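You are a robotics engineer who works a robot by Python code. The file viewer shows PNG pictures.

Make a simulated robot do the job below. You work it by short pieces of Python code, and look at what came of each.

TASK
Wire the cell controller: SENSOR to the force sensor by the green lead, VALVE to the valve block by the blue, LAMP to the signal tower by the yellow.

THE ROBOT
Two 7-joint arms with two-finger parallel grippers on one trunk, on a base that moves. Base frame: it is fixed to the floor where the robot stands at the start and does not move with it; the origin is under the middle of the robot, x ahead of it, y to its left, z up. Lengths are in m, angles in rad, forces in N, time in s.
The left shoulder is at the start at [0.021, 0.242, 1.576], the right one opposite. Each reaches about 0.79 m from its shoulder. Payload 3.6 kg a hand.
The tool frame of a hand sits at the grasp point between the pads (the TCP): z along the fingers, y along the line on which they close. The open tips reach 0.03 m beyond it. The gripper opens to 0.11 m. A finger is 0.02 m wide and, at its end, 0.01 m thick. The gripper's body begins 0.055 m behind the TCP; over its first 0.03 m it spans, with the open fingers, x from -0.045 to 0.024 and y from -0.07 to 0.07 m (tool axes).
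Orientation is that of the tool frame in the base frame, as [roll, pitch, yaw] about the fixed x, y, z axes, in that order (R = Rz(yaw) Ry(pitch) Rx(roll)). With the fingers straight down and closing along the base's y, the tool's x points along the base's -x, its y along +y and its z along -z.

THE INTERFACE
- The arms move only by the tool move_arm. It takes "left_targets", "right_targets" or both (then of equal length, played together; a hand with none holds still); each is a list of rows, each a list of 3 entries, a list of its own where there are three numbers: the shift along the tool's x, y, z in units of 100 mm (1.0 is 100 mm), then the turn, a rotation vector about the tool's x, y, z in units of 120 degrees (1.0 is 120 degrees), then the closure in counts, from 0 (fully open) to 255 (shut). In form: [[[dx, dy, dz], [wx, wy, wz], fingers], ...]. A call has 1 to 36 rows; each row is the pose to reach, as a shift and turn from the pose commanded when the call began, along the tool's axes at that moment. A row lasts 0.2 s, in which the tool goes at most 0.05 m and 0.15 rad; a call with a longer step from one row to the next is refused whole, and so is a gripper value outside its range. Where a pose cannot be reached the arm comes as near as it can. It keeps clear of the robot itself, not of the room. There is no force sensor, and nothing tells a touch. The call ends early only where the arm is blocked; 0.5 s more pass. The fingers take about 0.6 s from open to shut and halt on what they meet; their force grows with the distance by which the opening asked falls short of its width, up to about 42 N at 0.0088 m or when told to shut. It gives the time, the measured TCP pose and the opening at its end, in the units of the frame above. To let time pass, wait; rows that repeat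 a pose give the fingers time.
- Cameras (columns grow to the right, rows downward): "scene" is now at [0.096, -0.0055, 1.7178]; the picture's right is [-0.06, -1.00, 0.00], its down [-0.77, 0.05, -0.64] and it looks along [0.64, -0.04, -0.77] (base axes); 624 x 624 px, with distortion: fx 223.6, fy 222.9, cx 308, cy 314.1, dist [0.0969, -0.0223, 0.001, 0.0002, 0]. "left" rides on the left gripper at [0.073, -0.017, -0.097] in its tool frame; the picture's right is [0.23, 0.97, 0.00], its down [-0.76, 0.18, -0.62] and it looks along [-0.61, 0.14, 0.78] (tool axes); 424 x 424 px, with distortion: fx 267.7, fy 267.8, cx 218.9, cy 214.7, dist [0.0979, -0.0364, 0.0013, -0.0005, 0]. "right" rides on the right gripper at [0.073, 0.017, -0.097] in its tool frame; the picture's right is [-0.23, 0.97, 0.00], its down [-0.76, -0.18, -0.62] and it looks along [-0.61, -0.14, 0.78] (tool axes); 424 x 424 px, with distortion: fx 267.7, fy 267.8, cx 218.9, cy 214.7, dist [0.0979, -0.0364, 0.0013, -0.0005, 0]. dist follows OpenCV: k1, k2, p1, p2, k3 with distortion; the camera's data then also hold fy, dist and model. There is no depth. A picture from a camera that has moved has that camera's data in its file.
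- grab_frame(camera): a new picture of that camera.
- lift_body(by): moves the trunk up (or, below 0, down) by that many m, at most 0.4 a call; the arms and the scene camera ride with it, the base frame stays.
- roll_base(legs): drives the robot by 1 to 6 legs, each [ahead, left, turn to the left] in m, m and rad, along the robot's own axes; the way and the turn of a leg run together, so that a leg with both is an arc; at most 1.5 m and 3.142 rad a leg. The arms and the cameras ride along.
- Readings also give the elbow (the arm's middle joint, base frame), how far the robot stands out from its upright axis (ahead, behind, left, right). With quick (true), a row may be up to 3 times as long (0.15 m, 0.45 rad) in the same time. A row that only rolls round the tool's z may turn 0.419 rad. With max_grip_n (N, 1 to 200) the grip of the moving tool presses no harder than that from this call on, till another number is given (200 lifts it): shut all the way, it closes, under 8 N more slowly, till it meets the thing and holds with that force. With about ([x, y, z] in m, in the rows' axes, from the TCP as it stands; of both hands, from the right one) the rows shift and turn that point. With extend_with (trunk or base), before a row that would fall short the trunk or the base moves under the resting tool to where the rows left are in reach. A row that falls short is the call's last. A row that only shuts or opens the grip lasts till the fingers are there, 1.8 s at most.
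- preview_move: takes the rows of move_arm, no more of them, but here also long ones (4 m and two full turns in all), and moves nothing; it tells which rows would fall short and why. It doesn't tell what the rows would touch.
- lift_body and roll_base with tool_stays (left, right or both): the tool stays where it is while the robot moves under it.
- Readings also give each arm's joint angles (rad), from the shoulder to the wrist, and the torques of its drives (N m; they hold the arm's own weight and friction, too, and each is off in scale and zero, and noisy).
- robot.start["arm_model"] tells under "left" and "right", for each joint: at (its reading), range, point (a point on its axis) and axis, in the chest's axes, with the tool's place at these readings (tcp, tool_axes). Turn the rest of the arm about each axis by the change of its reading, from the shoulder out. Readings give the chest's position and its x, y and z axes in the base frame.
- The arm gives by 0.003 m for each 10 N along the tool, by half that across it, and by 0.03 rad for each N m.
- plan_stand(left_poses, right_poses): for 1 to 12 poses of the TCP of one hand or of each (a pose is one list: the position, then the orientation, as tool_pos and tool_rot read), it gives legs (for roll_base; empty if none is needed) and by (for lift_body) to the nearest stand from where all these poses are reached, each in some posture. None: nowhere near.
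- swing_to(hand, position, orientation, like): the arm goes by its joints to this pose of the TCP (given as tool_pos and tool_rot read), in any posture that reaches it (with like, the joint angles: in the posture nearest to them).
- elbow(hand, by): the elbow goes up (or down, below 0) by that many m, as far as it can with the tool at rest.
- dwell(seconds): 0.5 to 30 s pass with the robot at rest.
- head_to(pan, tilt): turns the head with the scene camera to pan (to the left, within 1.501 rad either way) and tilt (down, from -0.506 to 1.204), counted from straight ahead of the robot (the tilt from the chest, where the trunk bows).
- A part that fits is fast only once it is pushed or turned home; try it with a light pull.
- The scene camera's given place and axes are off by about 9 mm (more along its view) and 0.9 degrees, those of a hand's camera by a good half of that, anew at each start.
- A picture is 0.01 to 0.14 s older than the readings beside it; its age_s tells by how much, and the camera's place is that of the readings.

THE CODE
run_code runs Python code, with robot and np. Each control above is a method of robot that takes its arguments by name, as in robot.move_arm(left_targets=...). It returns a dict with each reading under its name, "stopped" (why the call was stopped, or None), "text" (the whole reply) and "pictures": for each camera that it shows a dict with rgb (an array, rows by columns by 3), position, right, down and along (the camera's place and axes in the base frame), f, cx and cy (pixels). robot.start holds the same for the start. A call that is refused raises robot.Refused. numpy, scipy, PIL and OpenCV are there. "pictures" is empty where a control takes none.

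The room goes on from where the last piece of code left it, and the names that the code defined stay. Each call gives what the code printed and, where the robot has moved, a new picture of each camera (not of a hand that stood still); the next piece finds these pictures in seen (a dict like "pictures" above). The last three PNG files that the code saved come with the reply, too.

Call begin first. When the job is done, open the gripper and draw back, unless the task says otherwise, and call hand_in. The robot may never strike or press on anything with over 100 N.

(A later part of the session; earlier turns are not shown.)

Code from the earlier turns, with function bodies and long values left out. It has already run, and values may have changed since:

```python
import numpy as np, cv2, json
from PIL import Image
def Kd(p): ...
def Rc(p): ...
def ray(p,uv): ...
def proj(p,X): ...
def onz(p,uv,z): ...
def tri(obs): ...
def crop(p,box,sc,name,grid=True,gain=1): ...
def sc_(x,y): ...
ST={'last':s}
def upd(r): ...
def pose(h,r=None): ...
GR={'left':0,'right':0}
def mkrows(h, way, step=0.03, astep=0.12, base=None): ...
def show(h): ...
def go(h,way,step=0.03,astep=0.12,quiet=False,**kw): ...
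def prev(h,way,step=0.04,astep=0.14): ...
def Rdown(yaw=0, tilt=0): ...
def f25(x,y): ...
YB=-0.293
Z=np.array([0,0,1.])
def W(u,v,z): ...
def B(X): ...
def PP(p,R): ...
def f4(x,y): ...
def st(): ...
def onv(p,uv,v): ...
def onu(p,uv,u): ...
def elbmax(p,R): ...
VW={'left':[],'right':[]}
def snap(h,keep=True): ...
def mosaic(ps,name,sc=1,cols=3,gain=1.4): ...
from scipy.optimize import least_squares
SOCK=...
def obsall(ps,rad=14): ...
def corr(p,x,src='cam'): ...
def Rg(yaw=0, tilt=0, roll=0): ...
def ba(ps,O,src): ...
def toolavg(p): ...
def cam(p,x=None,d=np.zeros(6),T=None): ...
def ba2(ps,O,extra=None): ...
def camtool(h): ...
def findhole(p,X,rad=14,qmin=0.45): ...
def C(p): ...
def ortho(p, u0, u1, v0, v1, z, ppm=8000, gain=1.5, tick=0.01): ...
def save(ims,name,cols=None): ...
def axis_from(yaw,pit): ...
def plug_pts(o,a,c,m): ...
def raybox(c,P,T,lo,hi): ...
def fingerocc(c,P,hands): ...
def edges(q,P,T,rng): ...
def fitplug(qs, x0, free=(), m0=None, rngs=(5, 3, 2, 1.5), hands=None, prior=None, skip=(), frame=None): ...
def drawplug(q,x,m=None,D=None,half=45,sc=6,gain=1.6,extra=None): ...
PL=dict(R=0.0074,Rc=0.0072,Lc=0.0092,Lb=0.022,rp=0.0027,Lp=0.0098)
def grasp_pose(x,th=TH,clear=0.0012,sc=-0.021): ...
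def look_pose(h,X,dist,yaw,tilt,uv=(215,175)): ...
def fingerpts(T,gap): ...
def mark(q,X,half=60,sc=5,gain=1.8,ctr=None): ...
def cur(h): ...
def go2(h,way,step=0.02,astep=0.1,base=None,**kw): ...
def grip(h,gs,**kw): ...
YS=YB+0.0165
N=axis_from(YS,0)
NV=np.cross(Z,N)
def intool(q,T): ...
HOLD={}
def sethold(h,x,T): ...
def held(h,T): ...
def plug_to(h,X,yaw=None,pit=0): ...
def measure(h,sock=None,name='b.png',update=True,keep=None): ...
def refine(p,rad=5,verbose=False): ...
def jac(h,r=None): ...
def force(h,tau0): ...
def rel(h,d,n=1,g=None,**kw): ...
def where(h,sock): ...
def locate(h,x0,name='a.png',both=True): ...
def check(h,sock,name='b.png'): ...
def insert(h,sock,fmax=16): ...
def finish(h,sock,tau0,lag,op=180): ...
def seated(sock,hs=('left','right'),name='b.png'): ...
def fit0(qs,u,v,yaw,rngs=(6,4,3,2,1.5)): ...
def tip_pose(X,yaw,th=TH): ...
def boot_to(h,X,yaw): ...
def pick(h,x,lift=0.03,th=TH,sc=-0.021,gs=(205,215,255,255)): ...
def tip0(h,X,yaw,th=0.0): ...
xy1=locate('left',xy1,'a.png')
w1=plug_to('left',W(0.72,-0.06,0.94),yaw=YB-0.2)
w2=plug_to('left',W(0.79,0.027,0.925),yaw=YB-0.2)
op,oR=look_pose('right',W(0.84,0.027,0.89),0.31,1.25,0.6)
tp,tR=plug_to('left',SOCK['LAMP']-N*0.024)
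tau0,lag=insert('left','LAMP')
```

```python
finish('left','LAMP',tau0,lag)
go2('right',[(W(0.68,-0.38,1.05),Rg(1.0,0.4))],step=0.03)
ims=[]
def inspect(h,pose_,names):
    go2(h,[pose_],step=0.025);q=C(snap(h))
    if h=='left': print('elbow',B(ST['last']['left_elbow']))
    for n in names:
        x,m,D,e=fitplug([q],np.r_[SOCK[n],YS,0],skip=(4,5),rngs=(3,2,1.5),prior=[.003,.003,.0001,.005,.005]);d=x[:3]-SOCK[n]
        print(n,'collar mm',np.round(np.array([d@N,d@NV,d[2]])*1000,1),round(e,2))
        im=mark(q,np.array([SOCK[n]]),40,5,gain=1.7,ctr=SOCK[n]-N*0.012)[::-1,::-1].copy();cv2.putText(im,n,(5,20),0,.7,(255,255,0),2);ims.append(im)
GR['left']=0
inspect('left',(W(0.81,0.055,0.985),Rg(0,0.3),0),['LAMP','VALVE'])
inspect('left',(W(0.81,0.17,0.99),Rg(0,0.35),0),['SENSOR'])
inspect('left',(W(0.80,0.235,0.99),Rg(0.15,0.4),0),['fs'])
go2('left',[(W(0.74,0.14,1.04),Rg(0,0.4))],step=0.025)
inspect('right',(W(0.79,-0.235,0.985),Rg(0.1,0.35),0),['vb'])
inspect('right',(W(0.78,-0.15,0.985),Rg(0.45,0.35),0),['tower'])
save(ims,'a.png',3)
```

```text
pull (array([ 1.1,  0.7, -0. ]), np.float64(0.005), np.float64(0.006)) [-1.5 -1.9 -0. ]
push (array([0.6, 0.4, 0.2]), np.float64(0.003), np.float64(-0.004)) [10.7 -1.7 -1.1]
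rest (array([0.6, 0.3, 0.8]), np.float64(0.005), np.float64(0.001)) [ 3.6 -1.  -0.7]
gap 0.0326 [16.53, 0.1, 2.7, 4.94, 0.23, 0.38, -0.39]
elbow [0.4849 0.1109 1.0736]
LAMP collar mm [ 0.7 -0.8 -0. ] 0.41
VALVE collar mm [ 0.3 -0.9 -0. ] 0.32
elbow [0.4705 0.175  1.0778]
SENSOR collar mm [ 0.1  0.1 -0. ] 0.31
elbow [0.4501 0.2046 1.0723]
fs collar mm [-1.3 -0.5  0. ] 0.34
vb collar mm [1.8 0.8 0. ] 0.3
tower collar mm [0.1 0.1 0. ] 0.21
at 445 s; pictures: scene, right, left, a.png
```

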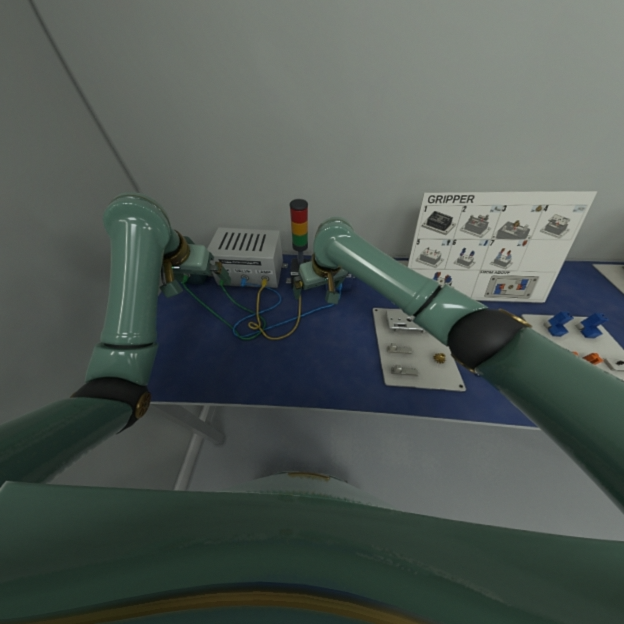

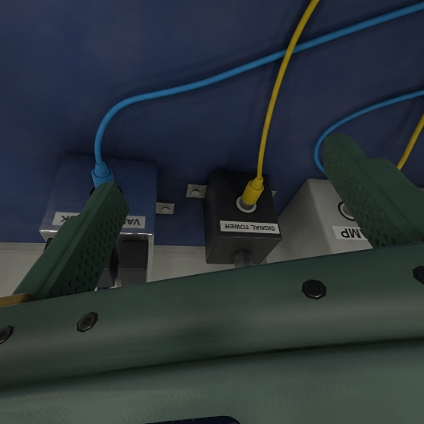

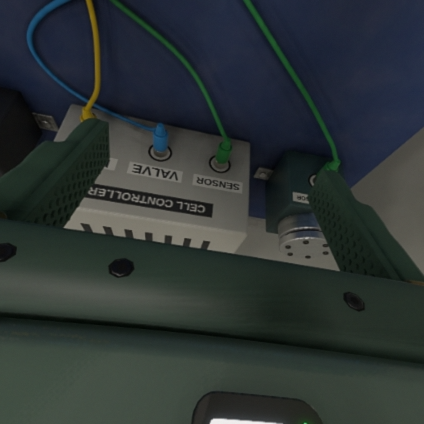

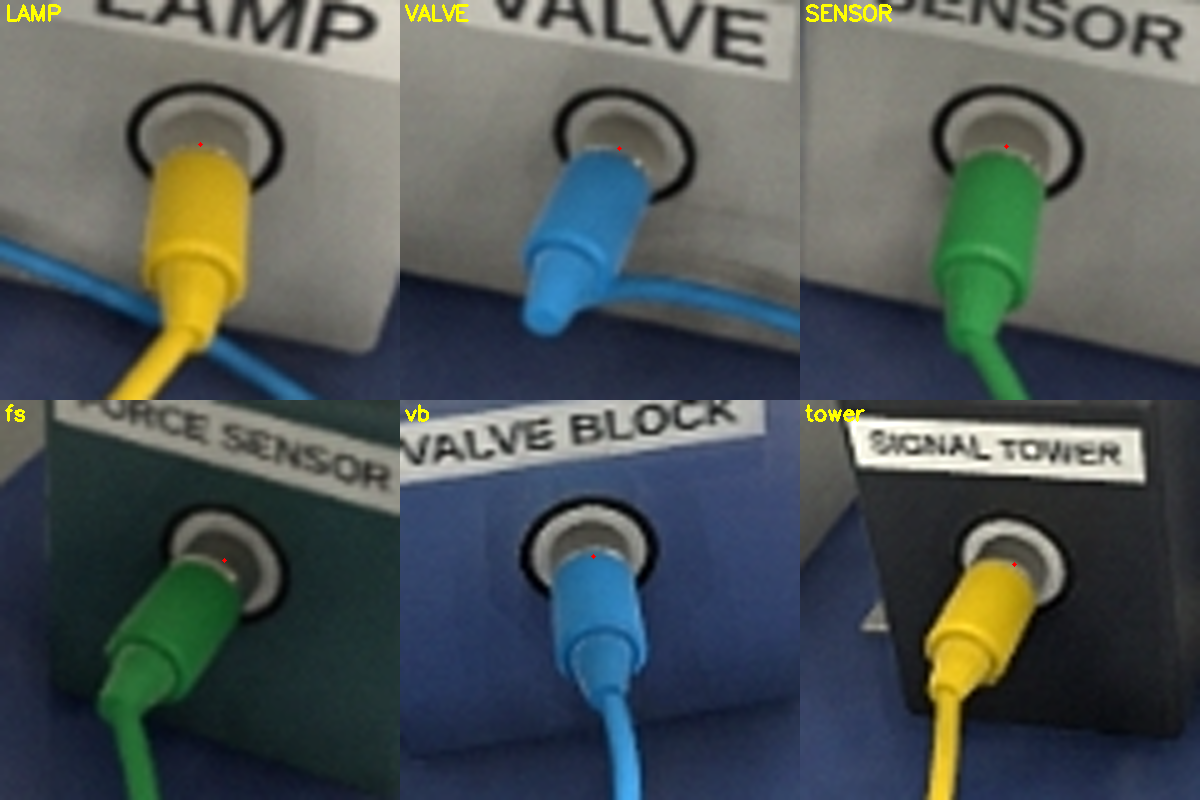

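```python
def gapfit(q,n,r0=0.0102):
    c=SOCK[n].copy();ths=np.arange(0,6.28,0.15);x=np.array([0,0,r0]);cp=q['position']
    def ring(x): return c+x[0]*NV+x[1]*Z+x[2]*(np.cos(ths)[:,None]*NV+np.sin(ths)[:,None]*Z)
    Tn=-np.sin(ths)[:,None]*NV+np.cos(ths)[:,None]*Z
    d=cp-c;d=d-(d@N)*N;d/=np.linalg.norm(d)
    far=((ring(x)-c)@d/r0)>-0.25
    for rng in(2.5,1.5,1.2):
        E,nn,ok=edges(q,ring(x),Tn,rng);ok&=far
        x=least_squares(lambda x:np.r_[((proj(q,ring(x))-E)*nn).sum(1)[ok],(x[2]-r0)/0.0003],x,x_scale=.001,loss='soft_l1',f_scale=.3).x
    c2=c+x[0]*NV+x[1]*Z;t=0.
    for rng in(2.5,1.5,1.2):
        P,T,K,vis=plug_pts(c2+t*N,N,cp,PL);E,nn,ok=edges(q,P,T,rng);ok&=np.isin(K,(2,3))
        t=least_squares(lambda t:((proj(q,plug_pts(c2+t[0]*N,N,cp,PL)[0])-E)*nn).sum(1)[ok],[t],x_scale=.001,loss='soft_l1',f_scale=.3).x[0]
    return round(t*1000,2),np.round(x*1000,2)
L=[C(p) for p in VW['left'][-3:]];Rr=[C(p) for p in VW['right'][-2:]]
for q,n in [(L[0],'LAMP'),(L[0],'VALVE'),(L[1],'SENSOR'),(L[2],'fs'),(Rr[0],'vb'),(Rr[1],'tower')]: print(n,gapfit(q,n))
# the force sensor plug in earlier pictures, just after it was seated
for i,p in enumerate(VW['left']):
    if np.linalg.norm(B(p['tp'])-[0.803,0.23,0.98])<0.006 or np.linalg.norm(B(p['tp'])-[0.80,0.235,0.99])<0.006: print(i,B(p['tp']),gapfit(C(p),'fs'))
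```

```text
LAMP (np.float64(-0.29), array([-0.52,  0.48, 10.59]))
VALVE (np.float64(-0.39), array([-0.93,  0.61, 10.5 ]))
SENSOR (np.float64(-0.41), array([-0.1 ,  0.25, 10.59]))
fs (np.float64(-1.11), array([-0.16, -0.43, 10.61]))
vb (np.float64(0.78), array([ 0.72,  0.72, 10.45]))
tower (np.float64(0.21), array([ 0.15, -0.04, 10.48]))
31 [0.8028 0.2296 0.9804] (np.float64(-0.95), array([-0.48, -0.09, 10.58]))
74 [0.798  0.2333 0.9901] (np.float64(-1.11), array([-0.16, -0.43, 10.61]))
at 445 s; pictures: none, as the robot has not moved
```

```python
go2('right',[(W(0.62,-0.38,1.08),Rg(0.6,0.4),0)],step=0.03)
go2('left',[(W(0.64,0.05,1.10),Rg(0,0.45),0)],step=0.025);st()
upd(robot.dwell(seconds=4))
ql=C(snap('left'));c=robot.grab_frame(camera='scene')['pictures']['scene']
Image.fromarray(cv2.resize(np.clip(ql['rgb'][:260][::-1,::-1]*1.6,0,255).astype(np.uint8),None,fx=3,fy=3,interpolation=cv2.INTER_CUBIC)).save('a.png')
save([crop(c,(150,180,480,420),3.5,None,False,1.5)],'b.png')
```

```text
left B [0.6424 0.0528 1.0985] elbowB [0.4396 0.2533 1.0972] q [0.714, 0.611, -0.559, 2.292, 1.852, -2.709, 2.056] gap 0.1098
right B [ 0.62   -0.3834  1.0777] elbowB [ 0.3986 -0.6568  1.1797] q [0.846, 1.03, -0.805, 2.285, 1.695, -1.794, 1.005] gap 0.1099
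base [ 0.2164 -0.1573] -0.292 out [0.459, 0.323, 0.483, 0.572] chest [ 0.2401 -0.1574  1.2942]
at 453 s; pictures: scene, right, left, a.png, b.png
```

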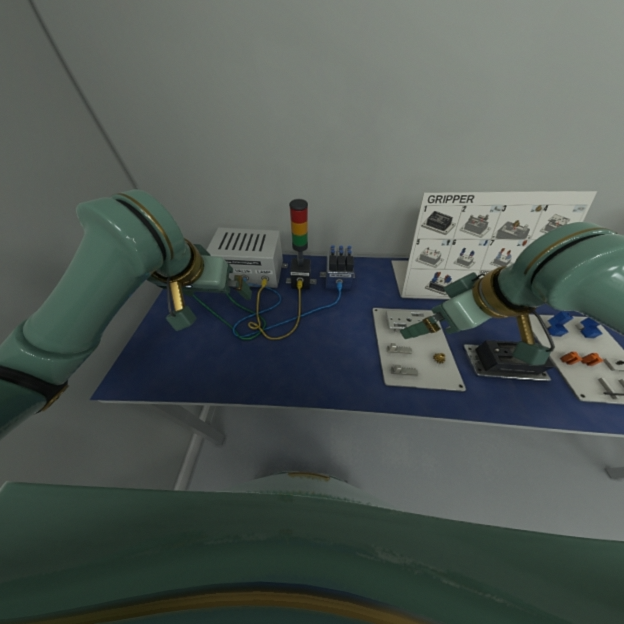

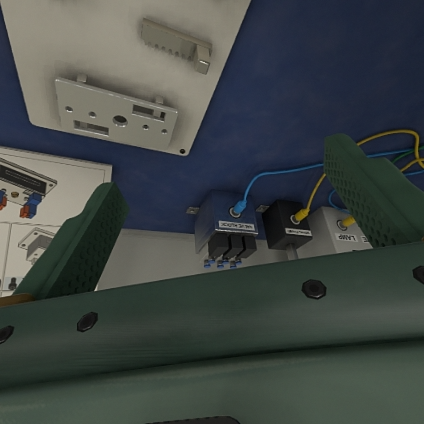

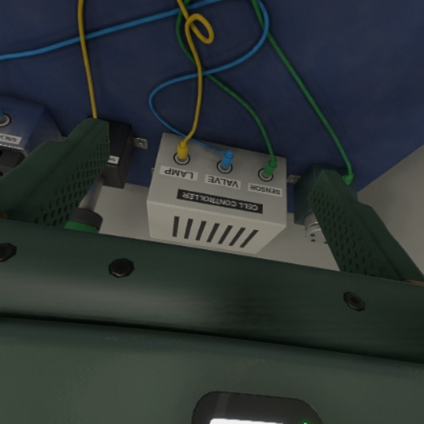

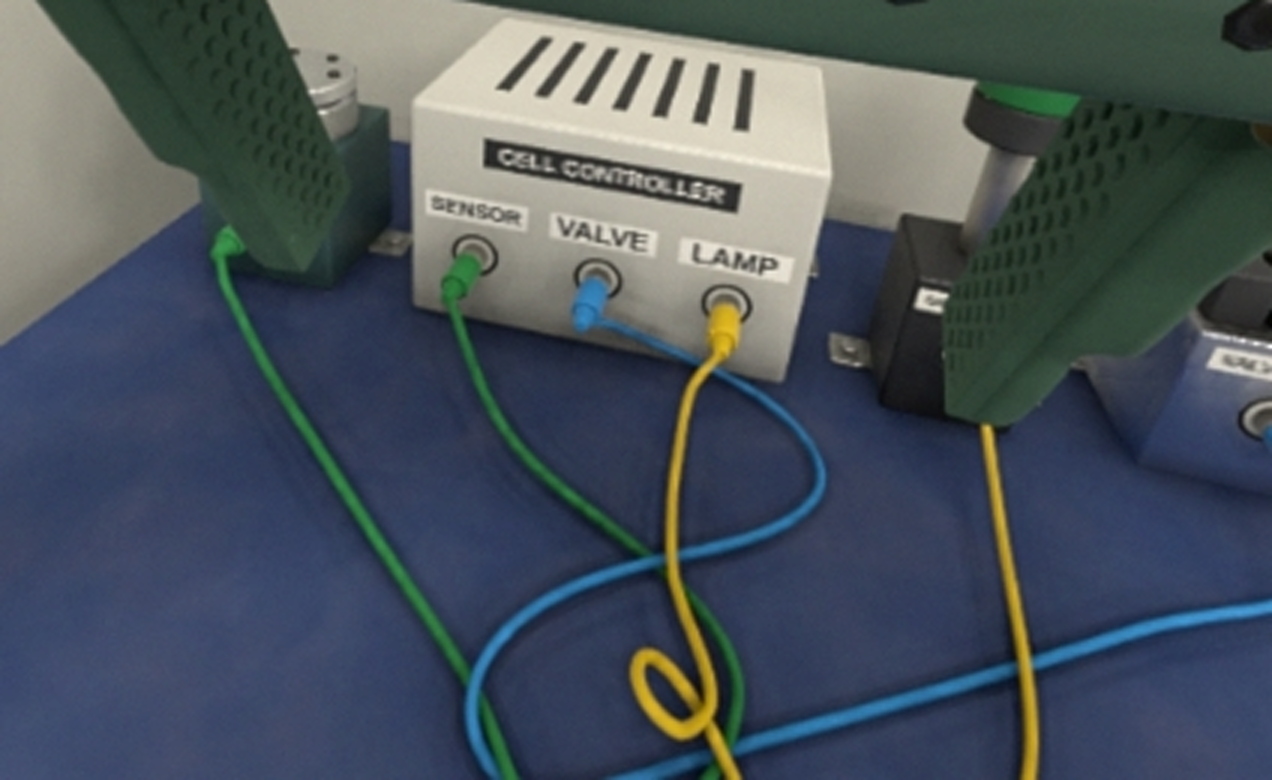

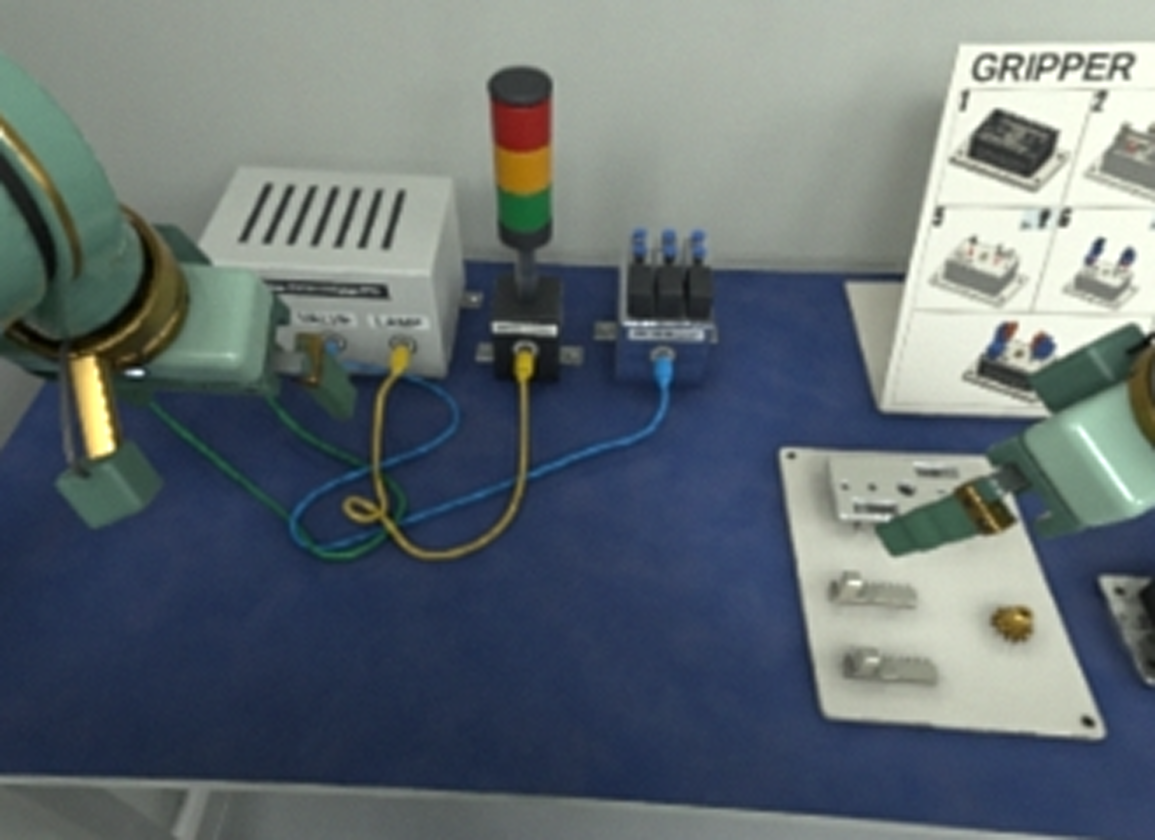

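Request:
hand_in()

```text
Handed in.
```

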